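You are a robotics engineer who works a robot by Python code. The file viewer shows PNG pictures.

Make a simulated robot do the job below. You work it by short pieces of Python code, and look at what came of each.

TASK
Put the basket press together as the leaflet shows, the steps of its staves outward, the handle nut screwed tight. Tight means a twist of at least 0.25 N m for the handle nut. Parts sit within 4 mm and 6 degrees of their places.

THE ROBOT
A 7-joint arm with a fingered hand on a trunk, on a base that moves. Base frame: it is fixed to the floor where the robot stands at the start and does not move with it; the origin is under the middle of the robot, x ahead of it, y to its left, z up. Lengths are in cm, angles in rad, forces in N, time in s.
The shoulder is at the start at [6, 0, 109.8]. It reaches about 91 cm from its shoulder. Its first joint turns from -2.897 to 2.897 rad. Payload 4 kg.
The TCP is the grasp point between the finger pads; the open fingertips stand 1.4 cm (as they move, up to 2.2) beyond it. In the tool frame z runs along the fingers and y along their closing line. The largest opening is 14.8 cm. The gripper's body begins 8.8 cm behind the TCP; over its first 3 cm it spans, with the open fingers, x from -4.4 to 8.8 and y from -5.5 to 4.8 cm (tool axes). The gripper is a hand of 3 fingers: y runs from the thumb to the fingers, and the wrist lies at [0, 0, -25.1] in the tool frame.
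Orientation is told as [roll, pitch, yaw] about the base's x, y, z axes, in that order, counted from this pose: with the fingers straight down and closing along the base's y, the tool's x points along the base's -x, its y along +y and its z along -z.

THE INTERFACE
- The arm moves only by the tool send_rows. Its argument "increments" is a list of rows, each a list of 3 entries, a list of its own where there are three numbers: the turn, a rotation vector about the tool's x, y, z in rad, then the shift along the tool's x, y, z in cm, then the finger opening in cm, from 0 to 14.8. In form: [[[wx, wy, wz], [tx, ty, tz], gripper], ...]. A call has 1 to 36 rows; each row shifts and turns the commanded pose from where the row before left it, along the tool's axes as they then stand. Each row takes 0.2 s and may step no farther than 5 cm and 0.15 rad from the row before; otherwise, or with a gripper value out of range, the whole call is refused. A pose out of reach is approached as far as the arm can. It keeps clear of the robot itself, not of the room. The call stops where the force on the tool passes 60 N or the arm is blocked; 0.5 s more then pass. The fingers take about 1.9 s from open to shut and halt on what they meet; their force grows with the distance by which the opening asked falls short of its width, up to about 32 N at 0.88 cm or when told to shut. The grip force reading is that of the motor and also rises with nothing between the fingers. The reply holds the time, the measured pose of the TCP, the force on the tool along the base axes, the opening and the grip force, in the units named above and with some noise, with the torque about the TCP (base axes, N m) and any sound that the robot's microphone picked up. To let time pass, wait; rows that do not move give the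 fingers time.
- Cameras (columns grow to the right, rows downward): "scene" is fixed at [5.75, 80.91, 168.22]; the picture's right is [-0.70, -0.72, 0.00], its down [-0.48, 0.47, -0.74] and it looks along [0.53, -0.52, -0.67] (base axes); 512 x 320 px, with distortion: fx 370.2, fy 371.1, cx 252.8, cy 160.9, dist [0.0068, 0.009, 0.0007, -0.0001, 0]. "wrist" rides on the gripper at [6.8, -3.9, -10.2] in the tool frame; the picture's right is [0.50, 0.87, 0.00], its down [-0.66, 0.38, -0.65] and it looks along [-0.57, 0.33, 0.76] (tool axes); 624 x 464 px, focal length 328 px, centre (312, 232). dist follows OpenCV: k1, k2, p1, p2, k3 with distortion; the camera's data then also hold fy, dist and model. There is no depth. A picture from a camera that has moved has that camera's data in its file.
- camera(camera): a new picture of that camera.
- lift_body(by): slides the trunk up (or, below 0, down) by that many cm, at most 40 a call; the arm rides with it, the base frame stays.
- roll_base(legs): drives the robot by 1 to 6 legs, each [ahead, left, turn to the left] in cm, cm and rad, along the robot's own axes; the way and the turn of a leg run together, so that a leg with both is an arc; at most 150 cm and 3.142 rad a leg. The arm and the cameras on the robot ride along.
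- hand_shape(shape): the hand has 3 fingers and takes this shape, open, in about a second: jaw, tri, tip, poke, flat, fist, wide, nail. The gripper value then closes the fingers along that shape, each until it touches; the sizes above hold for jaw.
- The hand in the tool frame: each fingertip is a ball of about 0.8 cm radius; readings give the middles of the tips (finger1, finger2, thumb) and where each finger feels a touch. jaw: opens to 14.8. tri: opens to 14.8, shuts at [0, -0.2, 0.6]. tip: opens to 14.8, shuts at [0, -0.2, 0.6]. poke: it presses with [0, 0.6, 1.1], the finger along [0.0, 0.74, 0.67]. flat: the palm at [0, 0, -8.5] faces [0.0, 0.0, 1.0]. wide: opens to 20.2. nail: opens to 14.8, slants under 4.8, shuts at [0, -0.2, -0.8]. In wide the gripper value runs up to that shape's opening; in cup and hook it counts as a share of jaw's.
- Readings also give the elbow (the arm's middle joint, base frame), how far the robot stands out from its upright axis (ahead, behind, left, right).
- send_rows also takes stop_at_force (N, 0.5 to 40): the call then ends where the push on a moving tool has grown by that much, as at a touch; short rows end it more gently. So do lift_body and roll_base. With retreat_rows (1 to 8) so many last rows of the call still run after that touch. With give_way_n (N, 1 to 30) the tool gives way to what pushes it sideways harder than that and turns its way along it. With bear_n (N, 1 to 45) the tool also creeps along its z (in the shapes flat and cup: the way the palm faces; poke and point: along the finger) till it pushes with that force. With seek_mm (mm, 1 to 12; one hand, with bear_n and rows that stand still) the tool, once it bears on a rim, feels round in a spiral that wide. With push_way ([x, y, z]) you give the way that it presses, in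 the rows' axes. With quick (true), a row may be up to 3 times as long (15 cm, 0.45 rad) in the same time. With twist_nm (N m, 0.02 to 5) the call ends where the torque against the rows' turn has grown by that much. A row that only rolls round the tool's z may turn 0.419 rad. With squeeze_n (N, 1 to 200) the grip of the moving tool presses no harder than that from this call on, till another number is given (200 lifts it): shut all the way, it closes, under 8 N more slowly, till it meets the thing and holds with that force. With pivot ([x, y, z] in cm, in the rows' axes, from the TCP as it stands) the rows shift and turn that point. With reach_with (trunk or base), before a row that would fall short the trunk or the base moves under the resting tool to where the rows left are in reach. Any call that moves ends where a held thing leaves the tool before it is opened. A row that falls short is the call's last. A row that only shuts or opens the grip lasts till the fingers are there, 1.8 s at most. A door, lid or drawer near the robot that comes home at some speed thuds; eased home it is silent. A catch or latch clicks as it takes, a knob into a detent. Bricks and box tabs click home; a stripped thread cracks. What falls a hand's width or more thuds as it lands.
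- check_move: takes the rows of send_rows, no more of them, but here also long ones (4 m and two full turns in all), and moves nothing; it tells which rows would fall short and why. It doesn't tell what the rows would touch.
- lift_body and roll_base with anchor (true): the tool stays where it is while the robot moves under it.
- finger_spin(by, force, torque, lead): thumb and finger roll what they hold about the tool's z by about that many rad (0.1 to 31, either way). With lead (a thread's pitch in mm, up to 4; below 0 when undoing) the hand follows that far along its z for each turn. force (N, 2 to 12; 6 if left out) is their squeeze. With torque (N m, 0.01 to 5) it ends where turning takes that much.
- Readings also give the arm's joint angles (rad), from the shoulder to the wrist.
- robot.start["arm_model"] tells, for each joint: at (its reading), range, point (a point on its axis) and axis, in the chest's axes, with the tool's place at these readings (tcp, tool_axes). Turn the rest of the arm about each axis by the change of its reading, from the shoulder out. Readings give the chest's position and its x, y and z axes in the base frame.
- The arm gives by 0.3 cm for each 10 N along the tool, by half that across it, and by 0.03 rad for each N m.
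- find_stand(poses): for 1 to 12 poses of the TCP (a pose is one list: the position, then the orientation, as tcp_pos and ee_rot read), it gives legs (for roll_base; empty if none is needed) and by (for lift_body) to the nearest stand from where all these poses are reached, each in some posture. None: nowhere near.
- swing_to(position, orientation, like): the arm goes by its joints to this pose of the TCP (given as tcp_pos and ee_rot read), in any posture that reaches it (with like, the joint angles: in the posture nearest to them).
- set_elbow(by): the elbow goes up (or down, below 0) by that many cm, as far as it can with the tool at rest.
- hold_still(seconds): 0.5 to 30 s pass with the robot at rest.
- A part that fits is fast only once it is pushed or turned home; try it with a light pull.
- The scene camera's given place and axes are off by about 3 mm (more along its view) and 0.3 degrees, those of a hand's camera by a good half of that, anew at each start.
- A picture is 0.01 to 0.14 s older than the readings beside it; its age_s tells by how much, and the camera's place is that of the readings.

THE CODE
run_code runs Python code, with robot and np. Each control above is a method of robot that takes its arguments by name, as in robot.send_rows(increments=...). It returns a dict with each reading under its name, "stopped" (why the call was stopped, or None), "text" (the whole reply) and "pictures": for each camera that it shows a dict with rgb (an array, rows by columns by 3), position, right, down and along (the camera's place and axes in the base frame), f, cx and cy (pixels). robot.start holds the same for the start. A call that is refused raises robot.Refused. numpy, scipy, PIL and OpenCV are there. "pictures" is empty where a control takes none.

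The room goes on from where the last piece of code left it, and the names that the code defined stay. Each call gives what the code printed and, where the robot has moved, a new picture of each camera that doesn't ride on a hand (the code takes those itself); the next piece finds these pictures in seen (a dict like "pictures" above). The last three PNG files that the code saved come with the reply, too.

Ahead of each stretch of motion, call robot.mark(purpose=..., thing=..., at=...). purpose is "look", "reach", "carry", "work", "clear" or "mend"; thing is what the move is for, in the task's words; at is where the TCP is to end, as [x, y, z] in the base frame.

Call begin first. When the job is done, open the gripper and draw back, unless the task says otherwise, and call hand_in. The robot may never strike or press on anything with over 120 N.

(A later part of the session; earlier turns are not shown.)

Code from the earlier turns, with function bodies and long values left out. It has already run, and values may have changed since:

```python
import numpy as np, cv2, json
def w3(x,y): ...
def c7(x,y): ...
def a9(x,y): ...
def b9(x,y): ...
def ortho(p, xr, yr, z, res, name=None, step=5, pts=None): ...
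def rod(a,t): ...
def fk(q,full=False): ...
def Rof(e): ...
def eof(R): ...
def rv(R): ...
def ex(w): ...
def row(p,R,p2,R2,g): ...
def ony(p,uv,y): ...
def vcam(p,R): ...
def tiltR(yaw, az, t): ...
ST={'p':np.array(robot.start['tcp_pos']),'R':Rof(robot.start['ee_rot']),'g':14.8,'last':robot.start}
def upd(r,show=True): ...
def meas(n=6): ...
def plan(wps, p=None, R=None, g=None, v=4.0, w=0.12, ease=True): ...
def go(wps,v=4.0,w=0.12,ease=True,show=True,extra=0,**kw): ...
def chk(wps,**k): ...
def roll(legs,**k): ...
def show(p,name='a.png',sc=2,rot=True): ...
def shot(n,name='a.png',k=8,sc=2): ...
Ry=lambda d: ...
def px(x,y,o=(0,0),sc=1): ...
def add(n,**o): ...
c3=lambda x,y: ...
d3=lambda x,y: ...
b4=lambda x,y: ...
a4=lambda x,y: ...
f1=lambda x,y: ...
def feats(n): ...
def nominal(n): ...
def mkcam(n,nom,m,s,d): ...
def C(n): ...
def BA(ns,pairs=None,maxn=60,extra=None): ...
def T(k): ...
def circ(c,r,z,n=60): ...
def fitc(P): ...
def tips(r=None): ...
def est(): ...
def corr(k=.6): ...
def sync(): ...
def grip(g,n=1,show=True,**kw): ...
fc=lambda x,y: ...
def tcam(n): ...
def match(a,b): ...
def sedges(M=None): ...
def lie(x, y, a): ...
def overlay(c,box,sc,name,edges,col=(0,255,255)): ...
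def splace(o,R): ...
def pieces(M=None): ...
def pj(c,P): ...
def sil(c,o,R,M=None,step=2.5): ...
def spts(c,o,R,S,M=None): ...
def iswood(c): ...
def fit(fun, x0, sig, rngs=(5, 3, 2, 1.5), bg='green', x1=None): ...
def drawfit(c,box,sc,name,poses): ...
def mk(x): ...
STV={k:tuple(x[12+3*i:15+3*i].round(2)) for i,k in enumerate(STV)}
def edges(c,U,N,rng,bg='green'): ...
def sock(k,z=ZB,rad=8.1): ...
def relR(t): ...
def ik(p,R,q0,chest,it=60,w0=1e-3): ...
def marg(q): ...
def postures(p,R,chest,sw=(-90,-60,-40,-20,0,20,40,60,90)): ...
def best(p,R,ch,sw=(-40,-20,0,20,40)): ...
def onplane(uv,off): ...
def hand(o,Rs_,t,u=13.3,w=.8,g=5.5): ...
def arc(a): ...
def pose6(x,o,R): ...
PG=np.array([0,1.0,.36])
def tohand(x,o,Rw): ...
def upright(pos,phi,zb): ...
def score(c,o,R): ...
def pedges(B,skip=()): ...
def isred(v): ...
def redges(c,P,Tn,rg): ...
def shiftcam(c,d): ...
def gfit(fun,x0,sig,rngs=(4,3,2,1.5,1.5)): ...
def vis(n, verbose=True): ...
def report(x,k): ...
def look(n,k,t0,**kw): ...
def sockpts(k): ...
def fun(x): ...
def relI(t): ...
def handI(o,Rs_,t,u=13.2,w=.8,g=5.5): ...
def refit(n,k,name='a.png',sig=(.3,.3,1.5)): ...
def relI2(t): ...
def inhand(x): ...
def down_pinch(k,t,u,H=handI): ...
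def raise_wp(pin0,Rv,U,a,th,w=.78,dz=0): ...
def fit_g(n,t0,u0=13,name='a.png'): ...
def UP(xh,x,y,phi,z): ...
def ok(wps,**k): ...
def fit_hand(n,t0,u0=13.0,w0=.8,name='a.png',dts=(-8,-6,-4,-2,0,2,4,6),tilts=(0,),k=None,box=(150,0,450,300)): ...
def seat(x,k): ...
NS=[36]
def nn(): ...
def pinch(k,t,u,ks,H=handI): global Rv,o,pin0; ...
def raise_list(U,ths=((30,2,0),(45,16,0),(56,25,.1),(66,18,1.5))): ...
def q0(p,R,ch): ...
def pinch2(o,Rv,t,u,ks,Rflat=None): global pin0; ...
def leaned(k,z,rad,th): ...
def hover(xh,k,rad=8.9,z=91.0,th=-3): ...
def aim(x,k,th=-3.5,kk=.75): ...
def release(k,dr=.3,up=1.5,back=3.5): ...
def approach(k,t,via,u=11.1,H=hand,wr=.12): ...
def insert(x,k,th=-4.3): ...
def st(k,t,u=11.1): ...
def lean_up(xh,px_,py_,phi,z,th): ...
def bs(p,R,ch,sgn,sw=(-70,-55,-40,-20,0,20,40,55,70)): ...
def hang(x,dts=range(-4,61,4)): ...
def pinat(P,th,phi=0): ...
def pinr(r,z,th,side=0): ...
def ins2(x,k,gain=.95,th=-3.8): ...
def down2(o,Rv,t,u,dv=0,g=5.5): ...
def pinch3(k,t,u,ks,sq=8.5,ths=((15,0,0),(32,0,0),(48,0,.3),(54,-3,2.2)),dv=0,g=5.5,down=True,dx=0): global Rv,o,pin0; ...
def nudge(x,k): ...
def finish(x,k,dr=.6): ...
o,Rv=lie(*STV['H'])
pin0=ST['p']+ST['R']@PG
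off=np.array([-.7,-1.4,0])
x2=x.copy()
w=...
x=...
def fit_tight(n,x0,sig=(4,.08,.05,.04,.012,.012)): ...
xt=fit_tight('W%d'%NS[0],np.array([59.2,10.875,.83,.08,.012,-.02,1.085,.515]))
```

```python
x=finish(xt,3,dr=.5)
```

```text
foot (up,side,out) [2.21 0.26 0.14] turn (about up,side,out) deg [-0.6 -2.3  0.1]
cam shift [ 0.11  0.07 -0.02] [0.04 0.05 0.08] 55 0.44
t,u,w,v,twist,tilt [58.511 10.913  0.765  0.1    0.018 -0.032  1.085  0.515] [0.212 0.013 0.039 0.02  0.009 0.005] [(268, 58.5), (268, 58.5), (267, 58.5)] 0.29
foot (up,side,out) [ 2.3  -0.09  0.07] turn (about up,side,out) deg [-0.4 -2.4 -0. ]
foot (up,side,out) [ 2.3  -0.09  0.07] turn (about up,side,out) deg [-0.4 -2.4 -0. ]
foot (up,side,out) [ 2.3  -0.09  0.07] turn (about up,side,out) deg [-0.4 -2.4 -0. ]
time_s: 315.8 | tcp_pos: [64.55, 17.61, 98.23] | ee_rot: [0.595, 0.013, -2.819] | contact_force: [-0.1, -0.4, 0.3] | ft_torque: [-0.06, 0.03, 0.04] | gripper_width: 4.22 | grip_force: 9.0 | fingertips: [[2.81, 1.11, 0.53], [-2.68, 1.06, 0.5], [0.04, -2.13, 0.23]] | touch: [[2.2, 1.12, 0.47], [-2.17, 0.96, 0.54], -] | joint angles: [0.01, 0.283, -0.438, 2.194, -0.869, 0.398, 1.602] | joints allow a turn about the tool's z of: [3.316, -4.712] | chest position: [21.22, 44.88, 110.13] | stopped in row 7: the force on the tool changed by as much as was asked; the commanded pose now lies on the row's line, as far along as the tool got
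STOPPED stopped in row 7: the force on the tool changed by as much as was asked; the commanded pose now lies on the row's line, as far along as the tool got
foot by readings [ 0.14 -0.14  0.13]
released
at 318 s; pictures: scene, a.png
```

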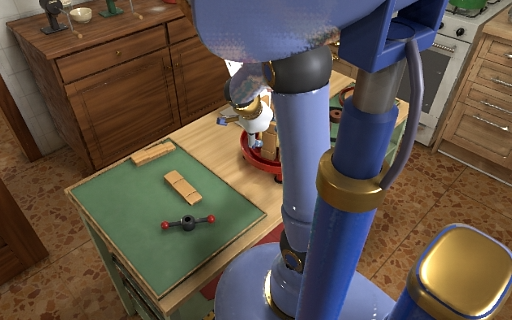

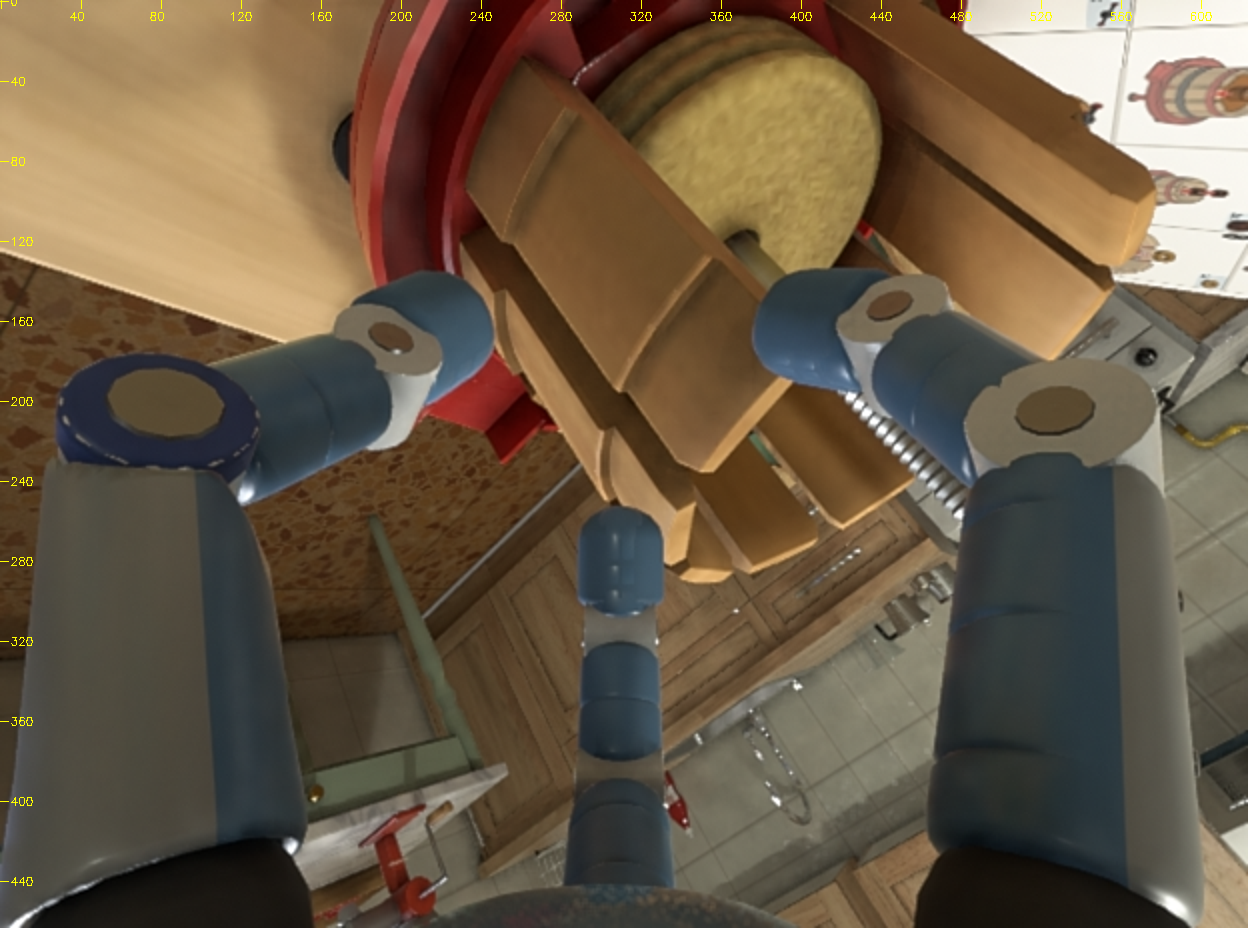

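```python
o,Rv=lie(*STV['D']);ch=np.array(ST['last']['chest position']);print(ST['last']['joint angles'])
for t in (28,32,36):
    pa,Rp=hand(o,Rv,t,u=11.1,w=3.4,g=6);pc,_=hand(o,Rv,t,u=11.1,w=.5)
    R1=ST['R'];dR=rv(R1.T@Rp);PG[:]=[0,1.2,.5];pin=pc+Rp@PG
    w=[(np.array([66,26,102.]),R1@ex(dR*.25),None),(np.array([73,37,94.]),R1@ex(dR*.8),None),(pa,Rp,6.),(pc,Rp,5.5)]+[raise_wp(pin,Rv,11.1,a,t+dt,dz=dz) for a,dt,dz in ((15,-2,0),(32,-7,0),(48,-12,.3),(56,-15,2.6))]
    print(t,end=' ');chk(w,w=.14)
    print([(s,f,q.round(2).tolist()) for s,f,q in postures(pc,Rp,ch,(-20,0,20,40)) if f==0])
```

```text
[-0.024, 0.134, -0.401, 2.201, -0.798, 0.552, 1.522]
28 20 every row is in reach
fingertips at the last pose, as now bent (base frame): [[79.7, 38.0, 94.9], [80.0, 44.4, 94.9], [85.1, 41.0, 96.1]]
[(-20, 0, [0.58, 0.69, 0.57, 2.18, -2.06, 0.3, -1.31]), (0, 0, [0.09, 0.6, 0.0, 2.18, 2.9, 0.13, 0.18]), (20, 0, [-0.4, 0.69, -0.57, 2.18, 2.01, 0.36, 1.25]), (40, 0, [-0.71, 0.9, -0.96, 2.18, 1.94, 0.65, 1.5])]
32 21 every row is in reach
fingertips at the last pose, as now bent (base frame): [[79.7, 38.0, 94.8], [79.9, 44.4, 94.9], [85.0, 41.1, 96.4]]
[(-20, 0, [0.59, 0.69, 0.57, 2.23, -2.4, 0.36, -0.98]), (0, 0, [0.09, 0.6, 0.0, 2.23, 3.0, 0.25, 0.08]), (20, 0, [-0.4, 0.69, -0.57, 2.23, 2.3, 0.42, 0.97]), (40, 0, [-0.72, 0.9, -0.95, 2.23, 2.12, 0.67, 1.33])]
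36 21 every row is in reach
fingertips at the last pose, as now bent (base frame): [[79.7, 38.0, 94.8], [80.0, 44.4, 94.9], [84.9, 41.0, 96.8]]
[(-20, 0, [0.59, 0.69, 0.56, 2.28, -2.64, 0.45, -0.76]), (0, 0, [0.1, 0.61, 0.0, 2.28, 3.03, 0.38, 0.05]), (20, 0, [-0.4, 0.69, -0.56, 2.28, 2.51, 0.5, 0.77]), (40, 0, [-0.72, 0.91, -0.94, 2.28, 2.3, 0.72, 1.18])]
at 318 s; pictures: scene
```

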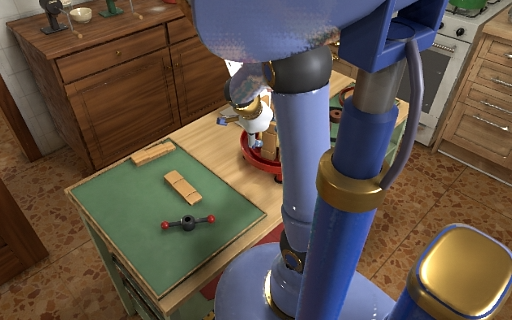

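```python
t=32;pa,Rp=hand(o,Rv,t,u=11.1,w=3.4,g=6);pc,_=hand(o,Rv,t,u=11.1,w=.5);dR=rv(R1.T@Rp);pin=pc+Rp@PG
xh=np.array([72,10.9,.85,.03,0,0,1.1,.5])
w=[(np.array([66,26,102.]),R1@ex(dR*.25),None),(np.array([73,37,94.]),R1@ex(dR*.8),None),(pa,Rp,6.),(pc,Rp,5.5)]+[raise_wp(pin,Rv,11.1,a,t+dt,dz=dz) for a,dt,dz in ((15,-2,0),(32,-7,0),(48,-12,.3),(56,-15,2.6))]
w+=[lean_up(xh,79,33,35,91,15),lean_up(xh,73,22,65,92,0),(*tohand(xh,*leaned(2,88,8.1,-3.5)),None)]
g_=ok(w,w=.148,v=4.9,ease=False);print(g_)
if g_: approach('D',32,[(66,26,102,R1@ex(dR*.25)),(73,37,94,R1@ex(dR*.8))],u=11.1,wr=.13)
```

```text
True
time_s: 322.3 | tcp_pos: [75.78, 41.14, 87.9] | ee_rot: [-0.554, -0.003, 1.539] | contact_force: [0.5, 0.0, 0.7] | ft_torque: [-0.03, -0.03, 0.01] | gripper_width: 5.91 | grip_force: 0.1 | fingertips: [[3.26, 1.92, 0.56], [-3.31, 1.88, 0.59], [-0.04, -3.78, 0.63]] | joint angles: [0.408, 0.539, 0.365, 2.234, 0.649, -0.199, 2.353] | joints allow a turn about the tool's z of: [2.094, -6.283] | chest position: [21.25, 44.85, 110.14]
D [ 85.44  40.72 178.33] -> [ 85.44  40.73 178.36] [0.01 0.01 0.09] 258 0.2
at 322 s; pictures: scene, a.png
```

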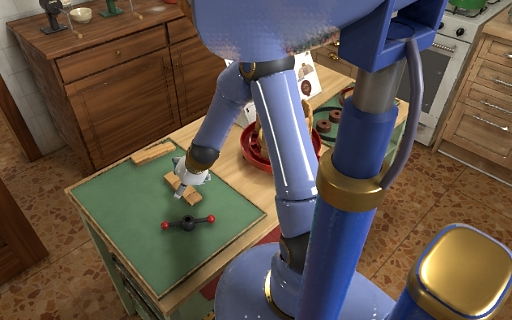

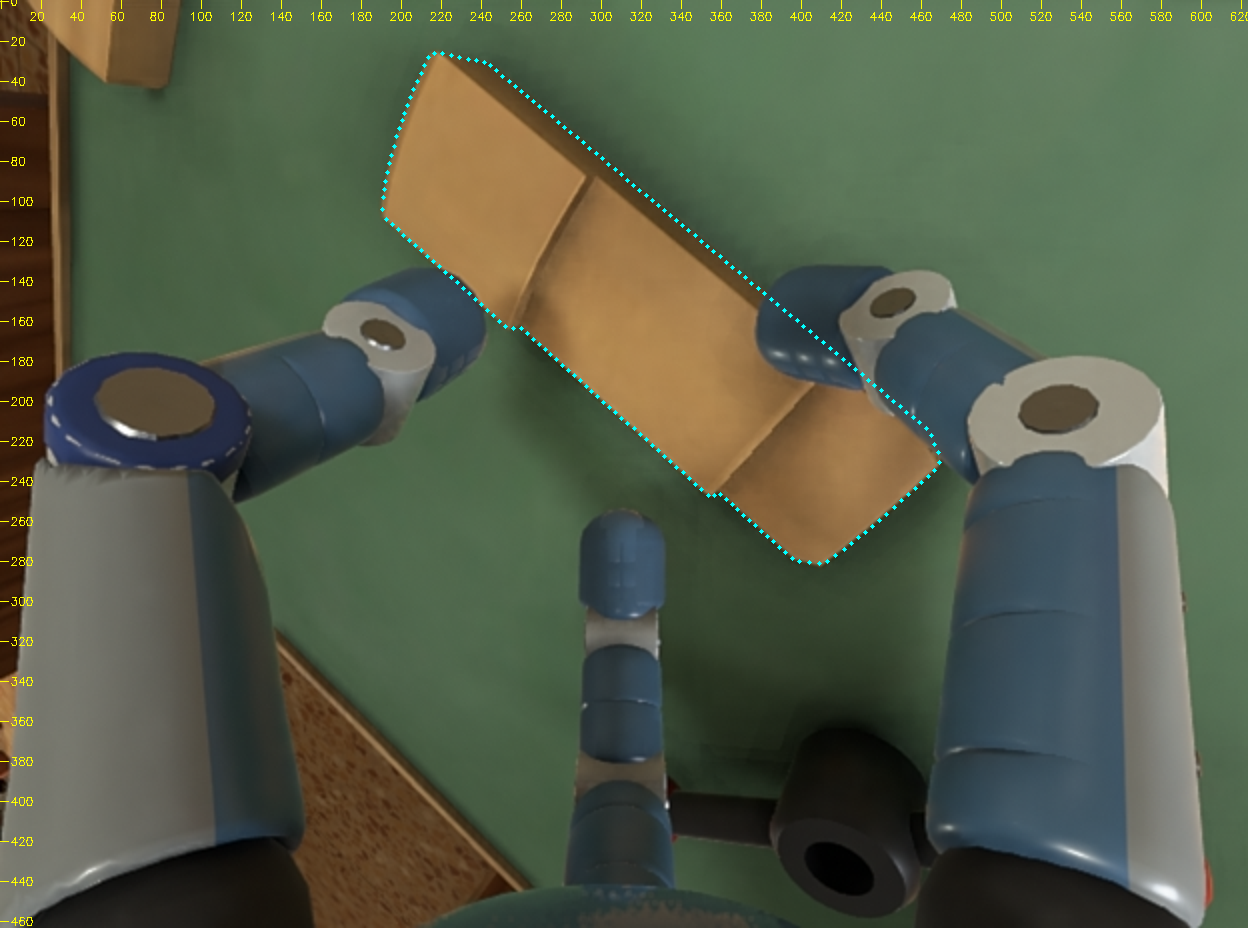

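```python
o,Rv=lie(*STV['D']);pc,Rp=hand(o,Rv,32,u=11.1,w=.5);pin=pc+Rp@PG
THS=((15,-2,0),(32,-6,0),(48,-11,.3),(56,-14,2.6))
if ok([(pc,Rp,5.5)]+[raise_wp(pin,Rv,11.1,a,32+dt,dz=dz) for a,dt,dz in THS],v=2.2):
    x=pinch3('D',32,11.1,2,sq=8.5,ths=THS)
```

```text
time_s: 324.7 | tcp_pos: [75.51, 41.05, 85.24] | ee_rot: [-0.555, -0.002, 1.545] | contact_force: [0.4, 0.0, 0.3] | ft_torque: [-0.04, 0.03, 0.02] | gripper_width: 5.61 | grip_force: 0.1 | fingertips: [[3.18, 1.68, 0.57], [-3.11, 1.78, 0.56], [0.03, -3.59, 0.54]] | touch: [[2.77, 2.08, 1.48], [-2.88, 2.14, 1.49], -] | joint angles: [0.456, 0.628, 0.408, 2.238, 0.55, -0.281, 2.405] | joints allow a turn about the tool's z of: [2.094, -6.283] | chest position: [21.22, 44.87, 110.13] | stopped in row 9: the force on the tool changed by as much as was asked; the commanded pose now lies on the row's line, as far along as the tool got
STOPPED stopped in row 9: the force on the tool changed by as much as was asked; the commanded pose now lies on the row's line, as far along as the tool got
tips in stave frame [[11.05, 3.14, 0.87], [11.16, -3.15, 0.84], [6.6, -0.02, 3.68]]
time_s: 325.7 | tcp_pos: [75.34, 41.16, 85.04] | ee_rot: [-0.552, -0.003, 1.543] | contact_force: [0.4, 0.3, -1.0] | mean force: [-0.58, -0.17, 2.02] | ft_torque: [0.0, 0.0, 0.02] | gripper_width: 4.49 | grip_force: 8.5 | fingertips: [[2.77, 1.39, 0.64], [-2.83, 1.41, 0.62], [0.01, -2.64, 0.39]] | touch: [[2.16, 1.36, 0.62], [-2.2, 1.38, 0.54], -] | joint angles: [0.457, 0.634, 0.41, 2.239, 0.548, -0.288, 2.405] | joints allow a turn about the tool's z of: [2.094, -6.283] | chest position: [21.23, 44.87, 110.13]
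touch [[2.16, 1.36, 0.62], [-2.2, 1.38, 0.54], None]
time_s: 327.6 | tcp_pos: [81.18, 41.06, 96.13] | ee_rot: [-0.32, -0.004, 1.544] | contact_force: [-0.7, -0.3, -0.9] | ft_torque: [0.0, -0.03, 0.01] | gripper_width: 4.1 | grip_force: 8.3 | fingertips: [[2.59, 1.07, 0.54], [-2.49, 1.04, 0.53], [0.0, -2.16, 0.3]] | touch: [[2.17, 0.96, 0.44], [-2.29, 1.07, 0.42], -] | joint angles: [-0.353, 0.555, -0.562, 1.778, 0.55, 0.62, 2.662] | joints allow a turn about the tool's z of: [0.698, -6.283] | chest position: [21.22, 44.87, 110.13]
t,u,w,v,twist,tilt [89.613 11.252  0.949  0.086  0.005 -0.005  1.055  0.535] [0.147 0.045 0.031 0.032 0.006 0.003] [(222, 89.6), (191, 89.4), (191, 89.4), (167, 89.8), (107, 93.7)] 0.16
from vertical 18.7 foot [83.1 41.  84.2]
at 328 s; pictures: scene, a.png
```

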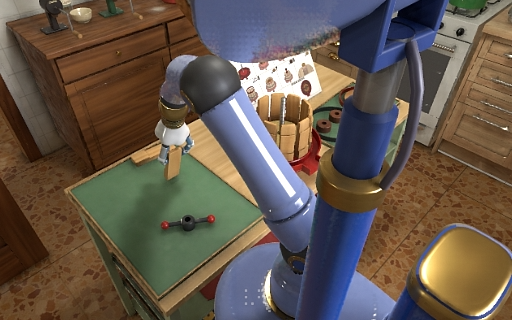

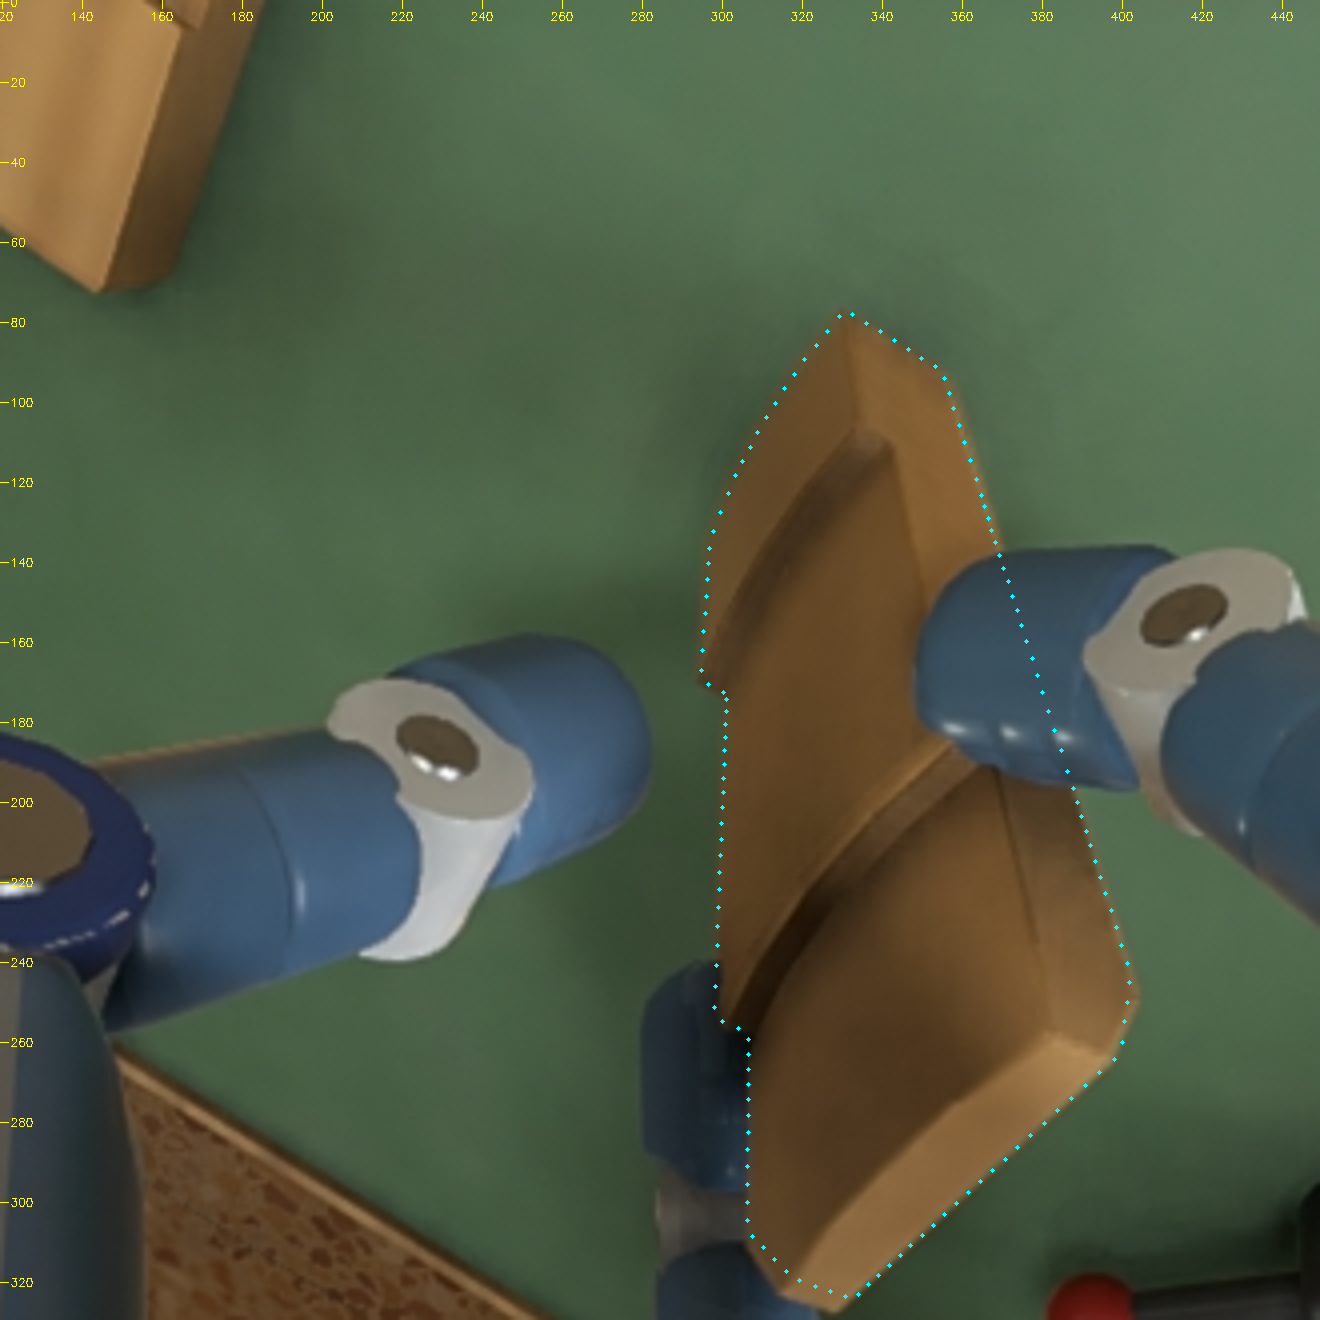

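```python
robot.mark(purpose='carry',thing='stave',at=list((sock(1,99,10.5)[0]).round(1)))
x2=x.copy();x2[0]-=3.8
w=[lean_up(x2,81.5,34,12,90,8),lean_up(x2,78,20,32,92,-2),(*tohand(x2,*leaned(1,91.3,8.7,-3.5)),None),(*tohand(x2,*leaned(1,89.85,8.0,-3.5)),None)]
if ok(w,v=3.2):
    go(w,v=3.2);n=nn();x=look(n,1,x2[0],u0=x[1],w0=x[2],box=(120,0,450,330),dts=(-3,0,3))
```

```text
time_s: 330.5 | tcp_pos: [76.5, 13.59, 101.53] | ee_rot: [0.129, 0.007, 2.192] | contact_force: [-0.1, -0.9, -0.8] | ft_torque: [-0.02, -0.02, 0.04] | gripper_width: 4.09 | grip_force: 8.3 | fingertips: [[2.59, 1.07, 0.54], [-2.49, 1.04, 0.53], [0.0, -2.16, 0.3]] | touch: [[2.19, 1.0, 0.47], [-2.2, 1.01, 0.54], -] | joint angles: [0.264, 0.871, -0.531, 0.981, 0.274, 1.405, 1.834] | joints allow a turn about the tool's z of: [1.396, -5.236] | chest position: [21.25, 44.87, 110.13]
cam shift [0.08 0.08 0.02] [0.04 0.05 0.05] 72 0.2
t,u,w,v,twist,tilt [85.509 11.275  0.936  0.063  0.012 -0.002  1.055  0.535] [0.16  0.041 0.034 0.031 0.007 0.003] [(208, 85.5), (207, 85.5), (206, 85.6)] 0.24
foot (up,side,out) [2.55 0.06 0.02] turn (about up,side,out) deg [-0.3 -3.  -0.4]
at 331 s; pictures: scene, a.png
```

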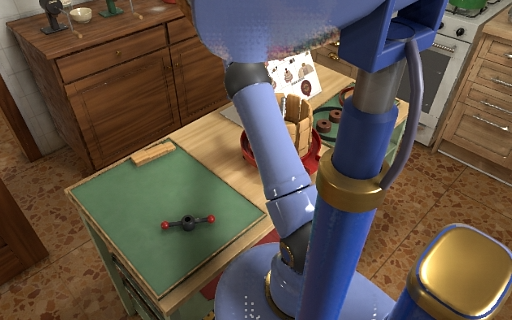

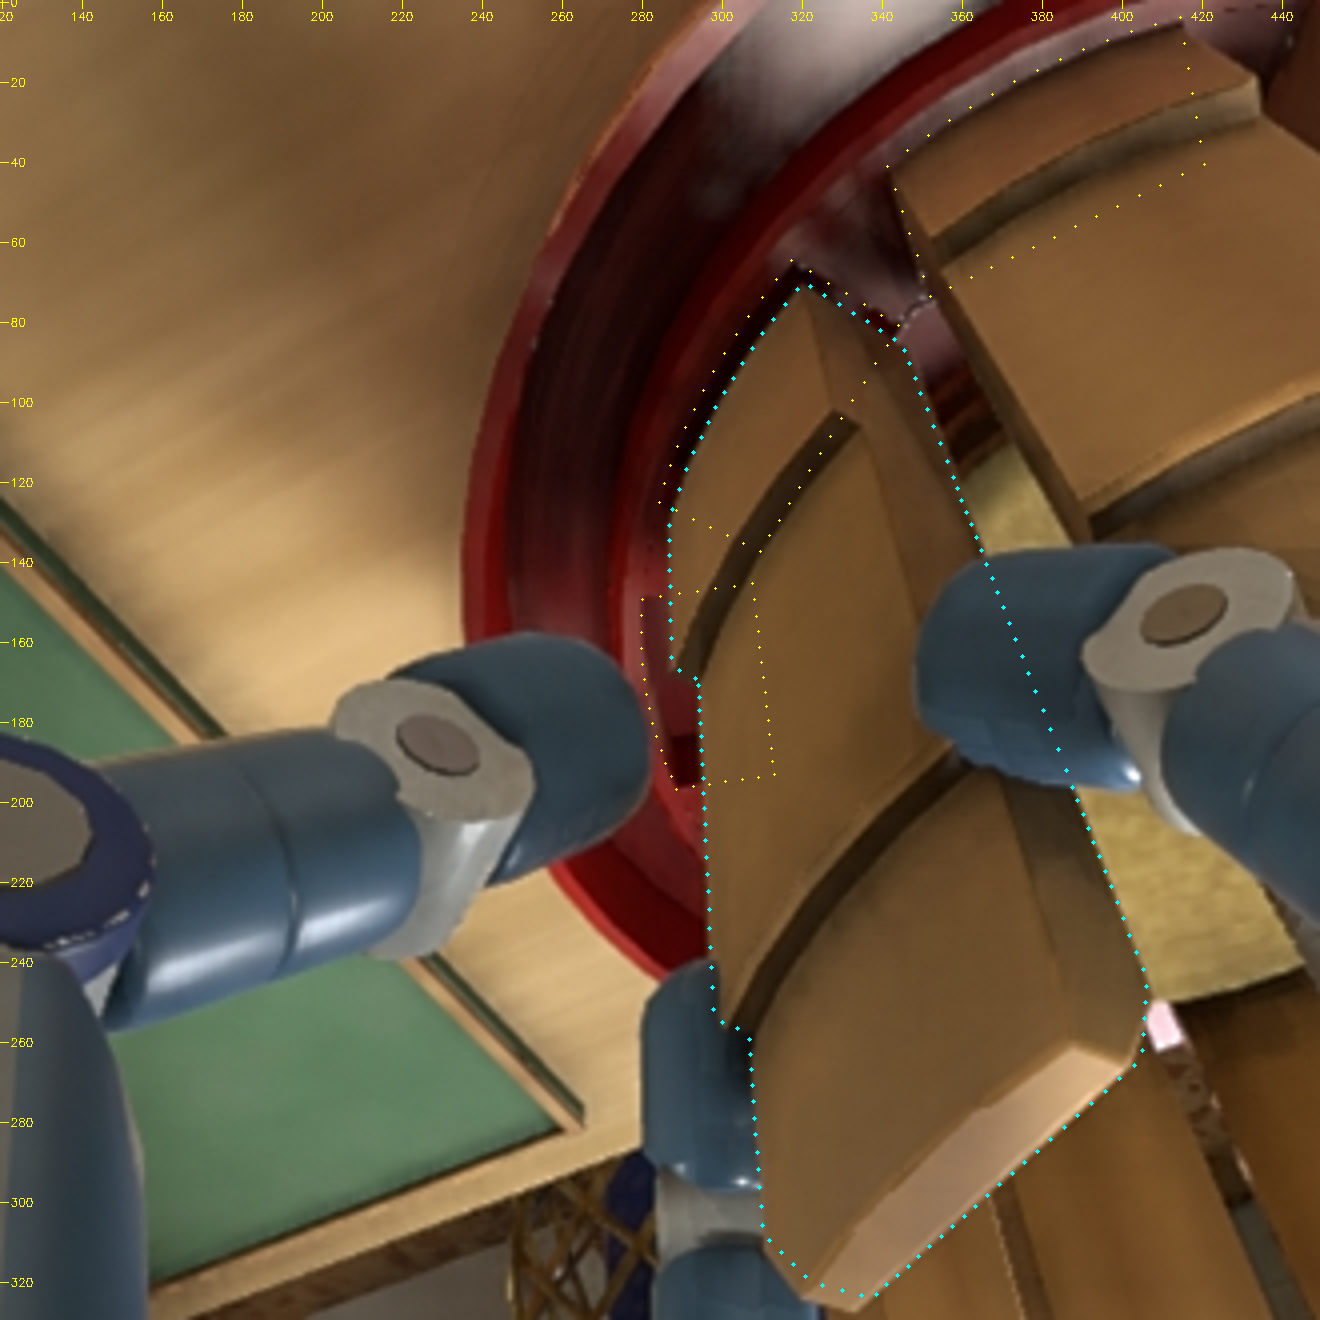

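```python
x=finish(x,1,dr=.6)
ch=np.array(ST['last']['chest position'])
o,Rv=lie(*STV['J']);P=o+Rv@[11.6,0,0];print(P)
for t in (30,34,38):
  for d in (255,250,245,240):
    R=ex([0,0,np.radians(d)])@relR(t);p=P+[0,0,.8]-R@[0,2,.63]
    print(t,d,*[bs(p,R,np.array([21.2,y,z]),1) for y,z in ((18,110),(24,110),(30,110),(36,110),(44.9,110),(24,105))])
```

```text
foot (up,side,out) [2.55 0.06 0.02] turn (about up,side,out) deg [-0.3 -3.  -0.4]
foot (up,side,out) [2.55 0.06 0.02] turn (about up,side,out) deg [-0.3 -3.  -0.4]
foot (up,side,out) [2.55 0.06 0.02] turn (about up,side,out) deg [-0.3 -3.  -0.4]
time_s: 332.8 | tcp_pos: [76.57, 13.77, 99.02] | ee_rot: [0.131, 0.009, 2.192] | contact_force: [-0.8, 0.2, 2.0] | ft_torque: [0.02, 0.03, 0.02] | gripper_width: 4.14 | grip_force: 8.4 | fingertips: [[2.59, 1.07, 0.54], [-2.49, 1.04, 0.53], [0.0, -2.16, 0.3]] | touch: [[2.2, 1.01, 0.62], [-2.2, 0.92, 0.51], -] | joint angles: [0.255, 0.89, -0.525, 1.026, 0.279, 1.344, 1.838] | joints allow a turn about the tool's z of: [1.396, -5.236] | chest position: [21.23, 44.87, 110.13] | stopped in row 8: the force on the tool changed by as much as was asked; the commanded pose now lies on the row's line, as far along as the tool got
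STOPPED stopped in row 8: the force on the tool changed by as much as was asked; the commanded pose now lies on the row's line, as far along as the tool got
foot by readings [ 0.07 -0.04 -0.01]
released
[97.91319812 34.3620494  82.99000014]
30 255     -         -         -         -         -         -    
30 250     -         -         -         -         -         -    
30 245  0.26/  0  0.39/  0  0.30/  0     -         -      0.40/  0
30 240  0.51/  0  0.57/  0  0.53/  0  0.36/  0     -      0.57/  0
34 255     -         -         -         -         -         -    
34 250     -         -         -         -         -         -    
34 245  0.50/  0  0.53/  0  0.45/  0     -         -      0.54/  0
34 240  0.64/  0  0.67/  0  0.63/  0  0.48/  0     -      0.68/  0
38 255     -         -         -         -         -         -    
38 250  0.39/  0  0.39/  0     -         -         -      0.44/  0
38 245  0.61/  0  0.61/  0  0.53/  0     -         -      0.64/  0
38 240  0.71/ 20  0.75/ 20  0.70/  0  0.56/  0     -      0.77/ 20
at 335 s; pictures: scene, a.png
```

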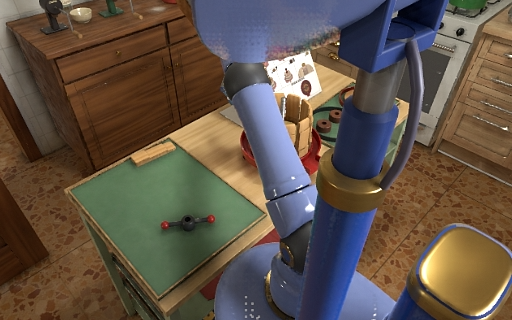

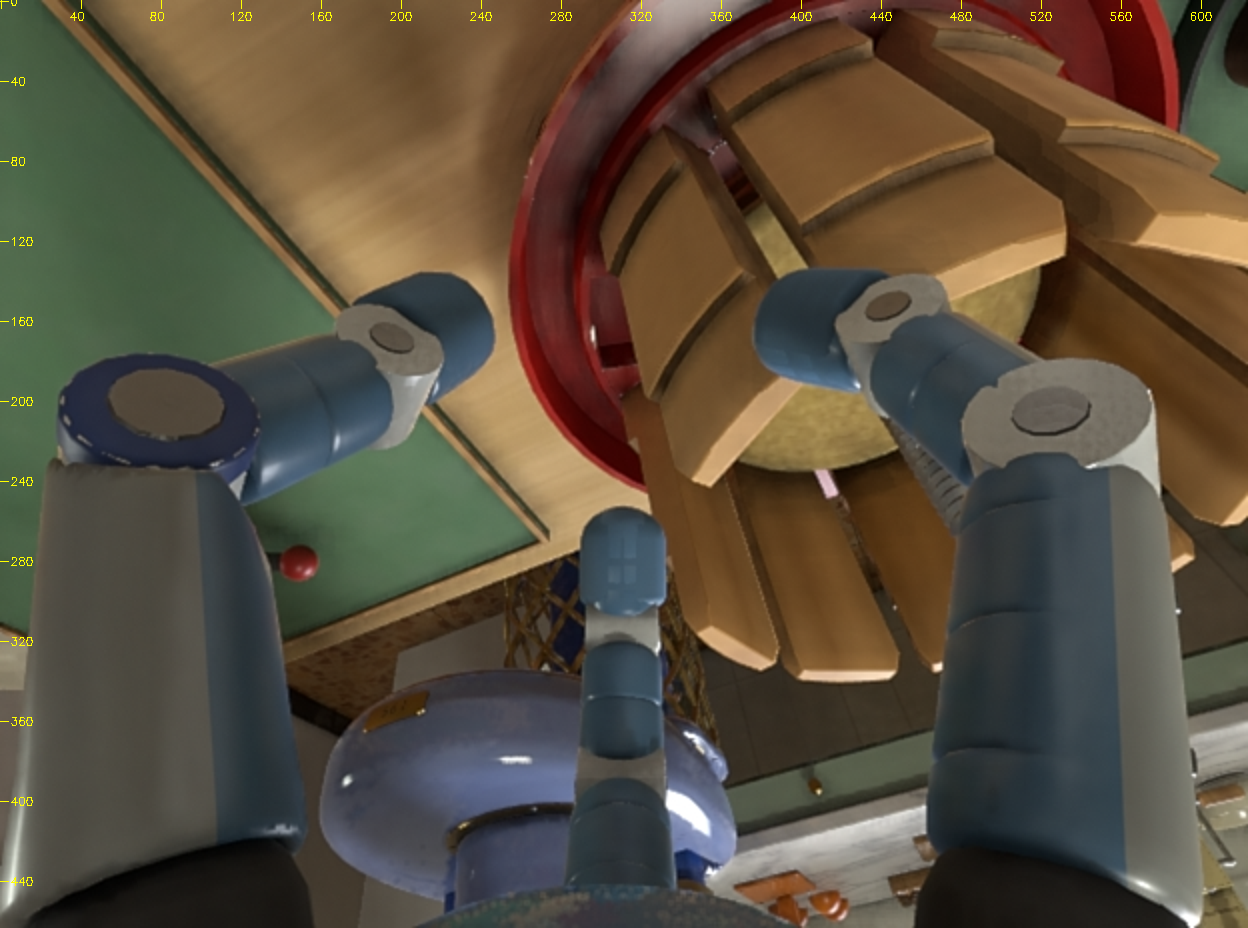

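```python
dJ,tJ=244,35
RJ=ex([0,0,np.radians(dJ)])@relR(tJ);pJ=lambda P,w_,g: P+[0,0,w_]-RJ@[0,(g/2+.8)/2,.63]
robot.mark(purpose='reach',thing='stave',at=list(pJ(P,.8,6.8).round(1)))
R1=ST['R'];dR=rv(R1.T@RJ)
w=[(ST['p']+[1.5,2.5,1.],R1@ex(dR*.1),None),(np.array([87,28,99.]),R1@ex(dR*.6),6.8)]
if ok(w):
    go(w,show=False);roll([[0,-17.5,0]],anchor=True)
    w=[(pJ(P,3.6,6.8),RJ,6.8)]
    if ok(w):
        go(w);corr();n=nn();shot(n,None,k=4)
        STV['J']=tuple(fit(lambda x:[(C(n),*lie(*x),None)],STV['J'],(.8,.8,3),rngs=(14,8,4))[0]);refit(n,'J');ortho(C(n),(88,106),(26,50),83.5,40,'b.png',step=2)
```

```text
time_s: 340.5 | tcp_pos: [87.11, 28.02, 98.95] | ee_rot: [-0.317, -0.043, 2.487] | contact_force: [-0.6, 0.7, 0.8] | ft_torque: [0.03, -0.04, 0.02] | gripper_width: 6.7 | grip_force: 0.1 | fingertips: [[3.54, 2.12, 0.57], [-3.63, 2.09, 0.56], [0.02, -4.22, 0.64]] | joint angles: [-0.044, 0.749, -0.255, 1.251, 0.534, 1.091, 1.861] | chest position: [21.18, 27.29, 110.03]
[21.22, 26.97, -0.003] [74.9, 30.5, 32.6, 28.2]
time_s: 342.2 | tcp_pos: [98.53, 35.59, 88.36] | ee_rot: [-0.609, -0.003, 2.69] | contact_force: [0.0, -0.8, -0.7] | ft_torque: [0.04, 0.03, 0.0] | gripper_width: 6.7 | grip_force: 0.1 | fingertips: [[3.54, 2.12, 0.57], [-3.63, 2.09, 0.56], [0.02, -4.22, 0.64]] | joint angles: [0.054, 1.307, -0.056, 0.574, 0.696, 1.112, 1.688] | joints allow a turn about the tool's z of: [1.396, -4.887] | chest position: [21.16, 27.34, 110.03]
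J [ 99.    45.78 264.65] -> [ 99.    45.79 264.64] [0.02 0.01 0.11] 209 0.24
at 342 s; pictures: scene, a.png, b.png
```

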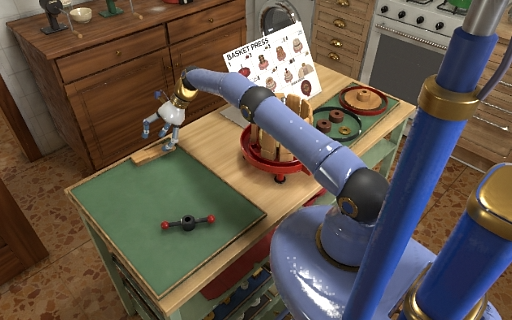

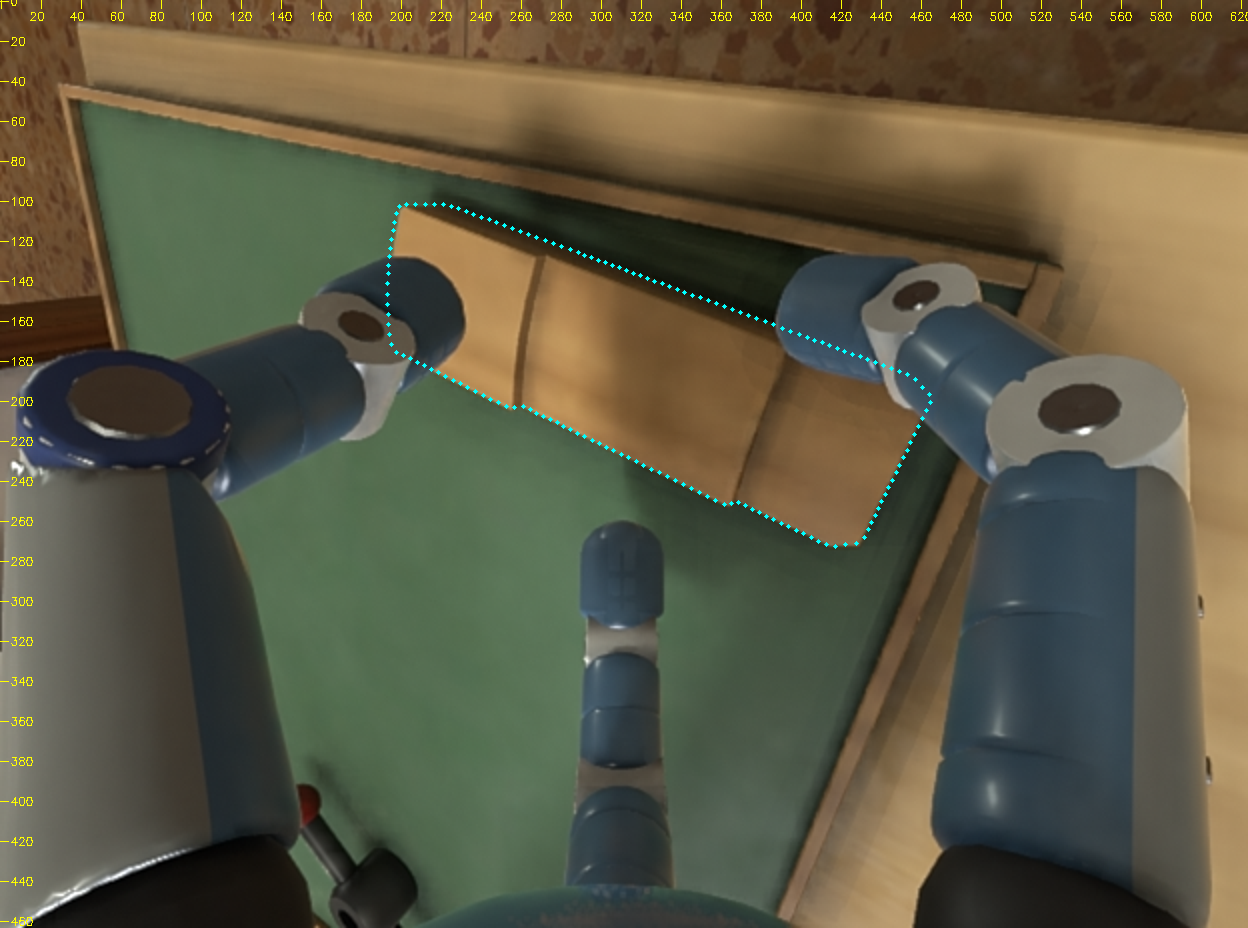

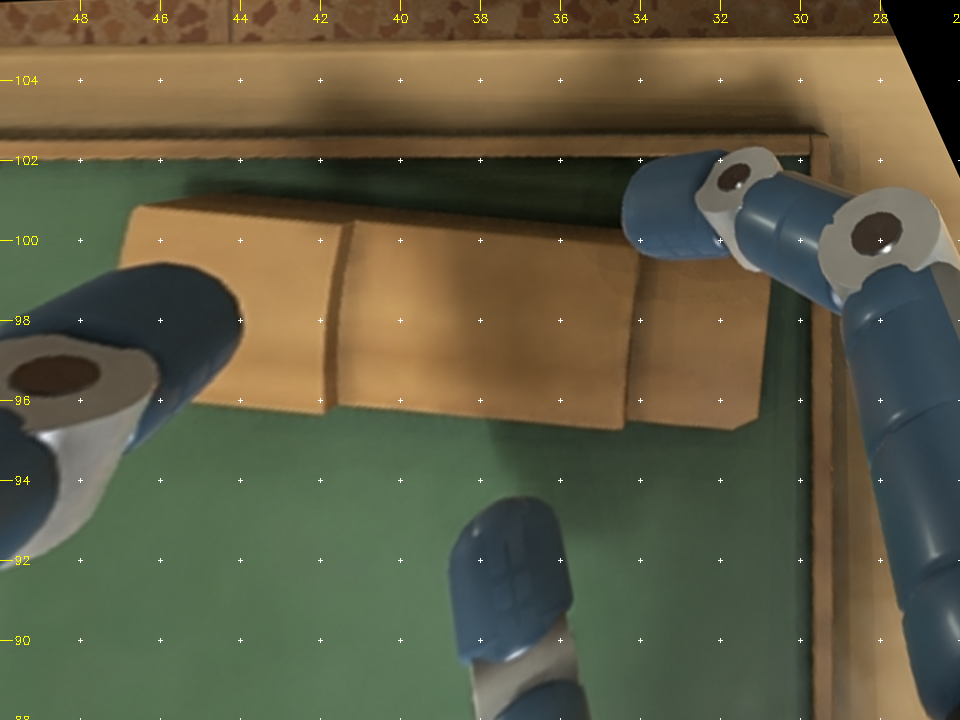

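```python
o,Rv=lie(*STV['J']);c0=o+Rv@[3.6,0,0];A=o+Rv@[10.9,3.0,0];print(A)
def ftip(P,w_,g): return np.r_[P[:2],83.0+w_]-RJ@np.array([.866*(g/2+.8),.5*(g/2+.8),.58])
def arc(a): return c0+ex([0,0,np.radians(a)])@(o+Rv@[10.9,2.75,0]-c0)
w=[(ftip(A,2.0,6.7),RJ,6.7),(ftip(A,1.0,6.7),RJ,6.7)]
w2=[(ftip(arc(a),.98,g),RJ,g) for a,g in ((-3,6.7),(-10,6.4),(-20.5,5.8))]
if ok(w+w2,v=.5):
    go(w[:1],v=1,ease=False,show=False);r=go(w[1:]+w2,v=.5,stop_at_force=4);print(tips());sync()
    n=nn();shot(n,None,k=4);o2=c0+ex([0,0,np.radians(-20)])@(o-c0)
    STV['J']=tuple(fit(lambda x:[(C(n),*lie(*x),None)],(o2[0],o2[1],244.6),(.8,.8,4),rngs=(18,10,4))[0]);refit(n,'J');o,Rv=lie(*STV['J']);print(((tips()-o)@Rv).round(2))
```

```text
[100.96964161  34.6527587   82.99000014]
time_s: 345.8 | tcp_pos: [95.57, 36.99, 85.58] | ee_rot: [-0.613, 0.0, 2.688] | contact_force: [0.3, -0.2, -0.5] | ft_torque: [0.02, -0.02, 0.0] | gripper_width: 5.69 | grip_force: 0.0 | fingertips: [[3.27, 1.83, 0.6], [-3.34, 1.86, 0.63], [0.01, -3.77, 0.61]] | joint angles: [0.051, 1.178, -0.003, 0.929, 0.737, 0.915, 1.543] | joints allow a turn about the tool's z of: [1.571, -5.061] | chest position: [21.17, 27.3, 110.12]
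[[98.   34.52 84.04]
 [92.06 37.41 83.99]
 [97.08 40.07 87.25]]
J [ 98.98  45.62 249.92] -> [ 98.99  45.63 249.87] [0.01 0.01 0.08] 278 0.22
[[10.77  2.89  1.05]
 [10.1  -3.68  1.  ]
 [ 5.88  0.12  4.26]]
at 346 s; pictures: scene, a.png
```

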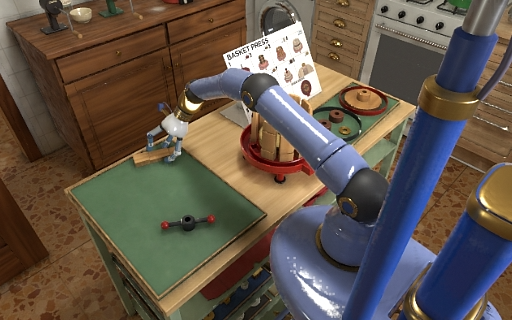

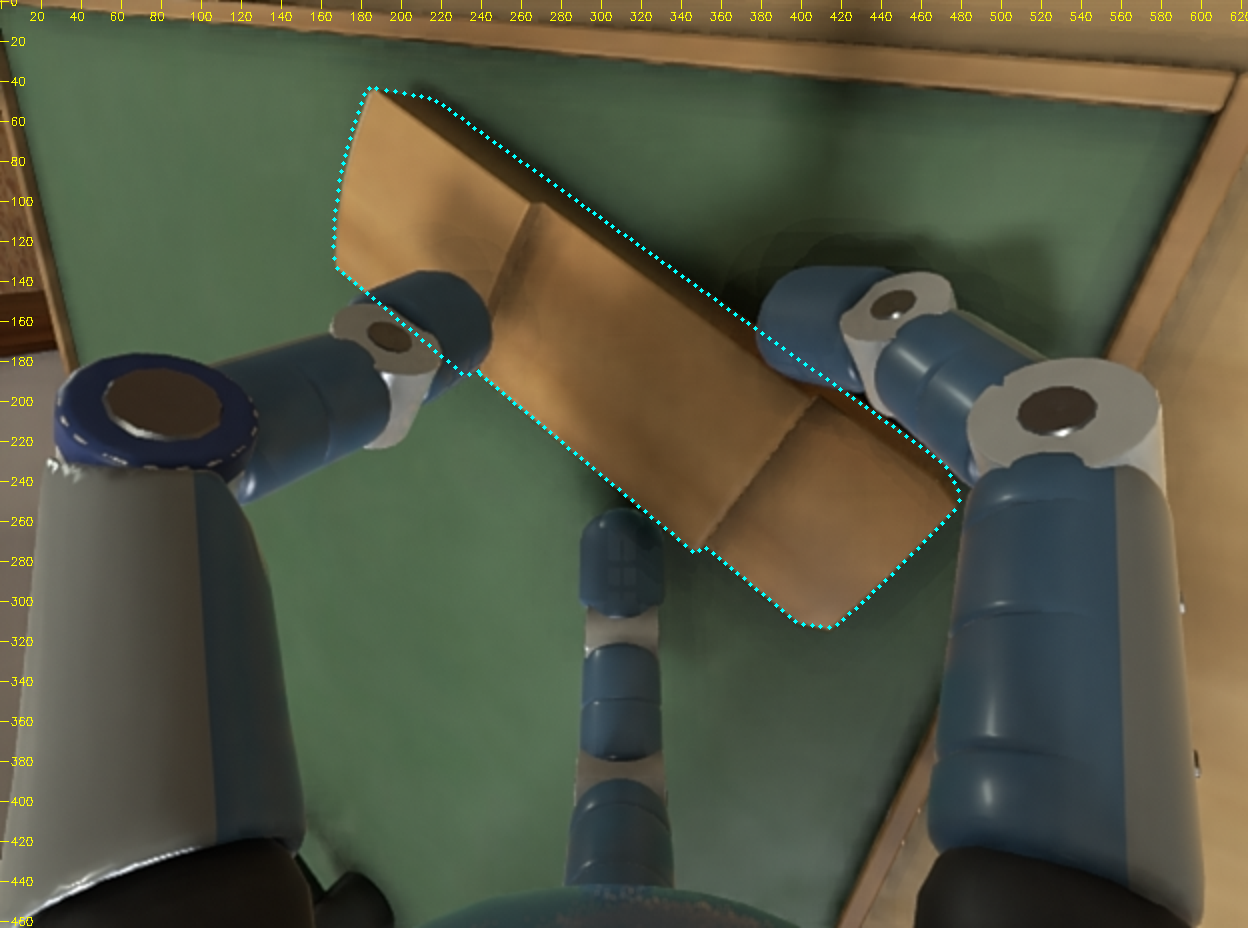

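```python
pb,Rp=hand(o,Rv,34,u=11.05,w=.95,g=5.6);pc,_=hand(o,Rv,34,u=11.05,w=.35,g=5.6)
THS=((15,-3,0),(32,-10,0),(48,-18,.3),(56,-24,2.6));DX=(-8,-3,0)
pin=pc+Rp@[0,1.2,.5]+[0,0,.3]
if ok([(pb,Rp,5.6),(pc,Rp,5.6)]+[raise_wp(pin+np.array(DX)*a/56,Rv,11.05,a,34+dt,dz=dz) for a,dt,dz in THS],v=2.2):
    r=go([(pb,Rp,5.6),(pc,Rp,5.6)],v=.4,w=.05,stop_at_force=4);sync();h=((tips()-o)@Rv);print(h.round(2))
    if h[:2,2].mean()<1.0: x=pinch3('J',34,11.05,2,sq=8.5,ths=THS,down=False,dx=DX)
```

```text
time_s: 347.5 | tcp_pos: [95.5, 36.21, 85.28] | ee_rot: [-0.59, 0.0, 2.788] | contact_force: [0.6, 0.0, 2.3] | ft_torque: [-0.01, 0.0, -0.01] | gripper_width: 5.64 | grip_force: 0.1 | fingertips: [[3.09, 1.75, 0.62], [-3.12, 1.81, 0.56], [0.01, -3.77, 0.61]] | touch: [[2.94, 2.23, 1.56], [-2.8, 2.19, 1.44], -] | joint angles: [0.058, 1.248, -0.017, 0.784, 0.688, 1.038, 1.522] | joints allow a turn about the tool's z of: [1.571, -4.887] | chest position: [21.15, 27.3, 110.12] | stopped in row 5: the force on the tool changed by as much as was asked; the commanded pose now lies on the row's line, as far along as the tool got
STOPPED stopped in row 5: the force on the tool changed by as much as was asked; the commanded pose now lies on the row's line, as far along as the tool got
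[[11.16  3.05  0.8 ]
 [11.23 -3.16  0.82]
 [ 6.58 -0.02  3.88]]
time_s: 348.6 | tcp_pos: [95.46, 36.2, 84.91] | ee_rot: [-0.59, -0.002, 2.788] | contact_force: [-0.7, 0.2, -1.3] | mean force: [-0.42, -0.87, 1.19] | ft_torque: [-0.01, 0.02, 0.02] | gripper_width: 4.18 | grip_force: 8.0 | fingertips: [[2.7, 1.26, 0.49], [-2.87, 1.21, 0.47], [-0.01, -2.05, 0.17]] | touch: [[2.07, 1.21, 0.52], [-2.33, 1.15, 0.54], -] | joint angles: [0.058, 1.253, -0.016, 0.782, 0.688, 1.037, 1.522] | joints allow a turn about the tool's z of: [1.571, -4.887] | chest position: [21.16, 27.3, 110.12]
touch [[2.07, 1.21, 0.52], [-2.33, 1.15, 0.54], None]
time_s: 350.5 | tcp_pos: [89.54, 38.7, 95.71] | ee_rot: [-0.175, -0.004, 2.796] | contact_force: [-0.6, 0.3, -1.9] | ft_torque: [0.0, 0.0, 0.0] | gripper_width: 4.1 | grip_force: 8.8 | fingertips: [[2.54, 1.09, 0.54], [-2.73, 1.13, 0.53], [-0.01, -1.94, 0.35]] | touch: [[2.04, 1.1, 0.49], [-2.29, 1.06, 0.56], -] | joint angles: [-0.237, 0.956, -0.264, 0.935, 0.4, 1.22, 1.876] | joints allow a turn about the tool's z of: [1.222, -5.411] | chest position: [21.17, 27.3, 110.12]
t,u,w,v,twist,tilt [81.506 11.186  0.917 -0.036  0.004  0.001  1.11   0.535] [0.166 0.036 0.036 0.031 0.008 0.002] [(224, 81.5), (200, 81.0), (198, 81.0), (197, 80.8), (52, 89.9)] 0.19
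from vertical 18.5 foot [90.  40.3 84.1]
at 351 s; pictures: scene, a.png
```

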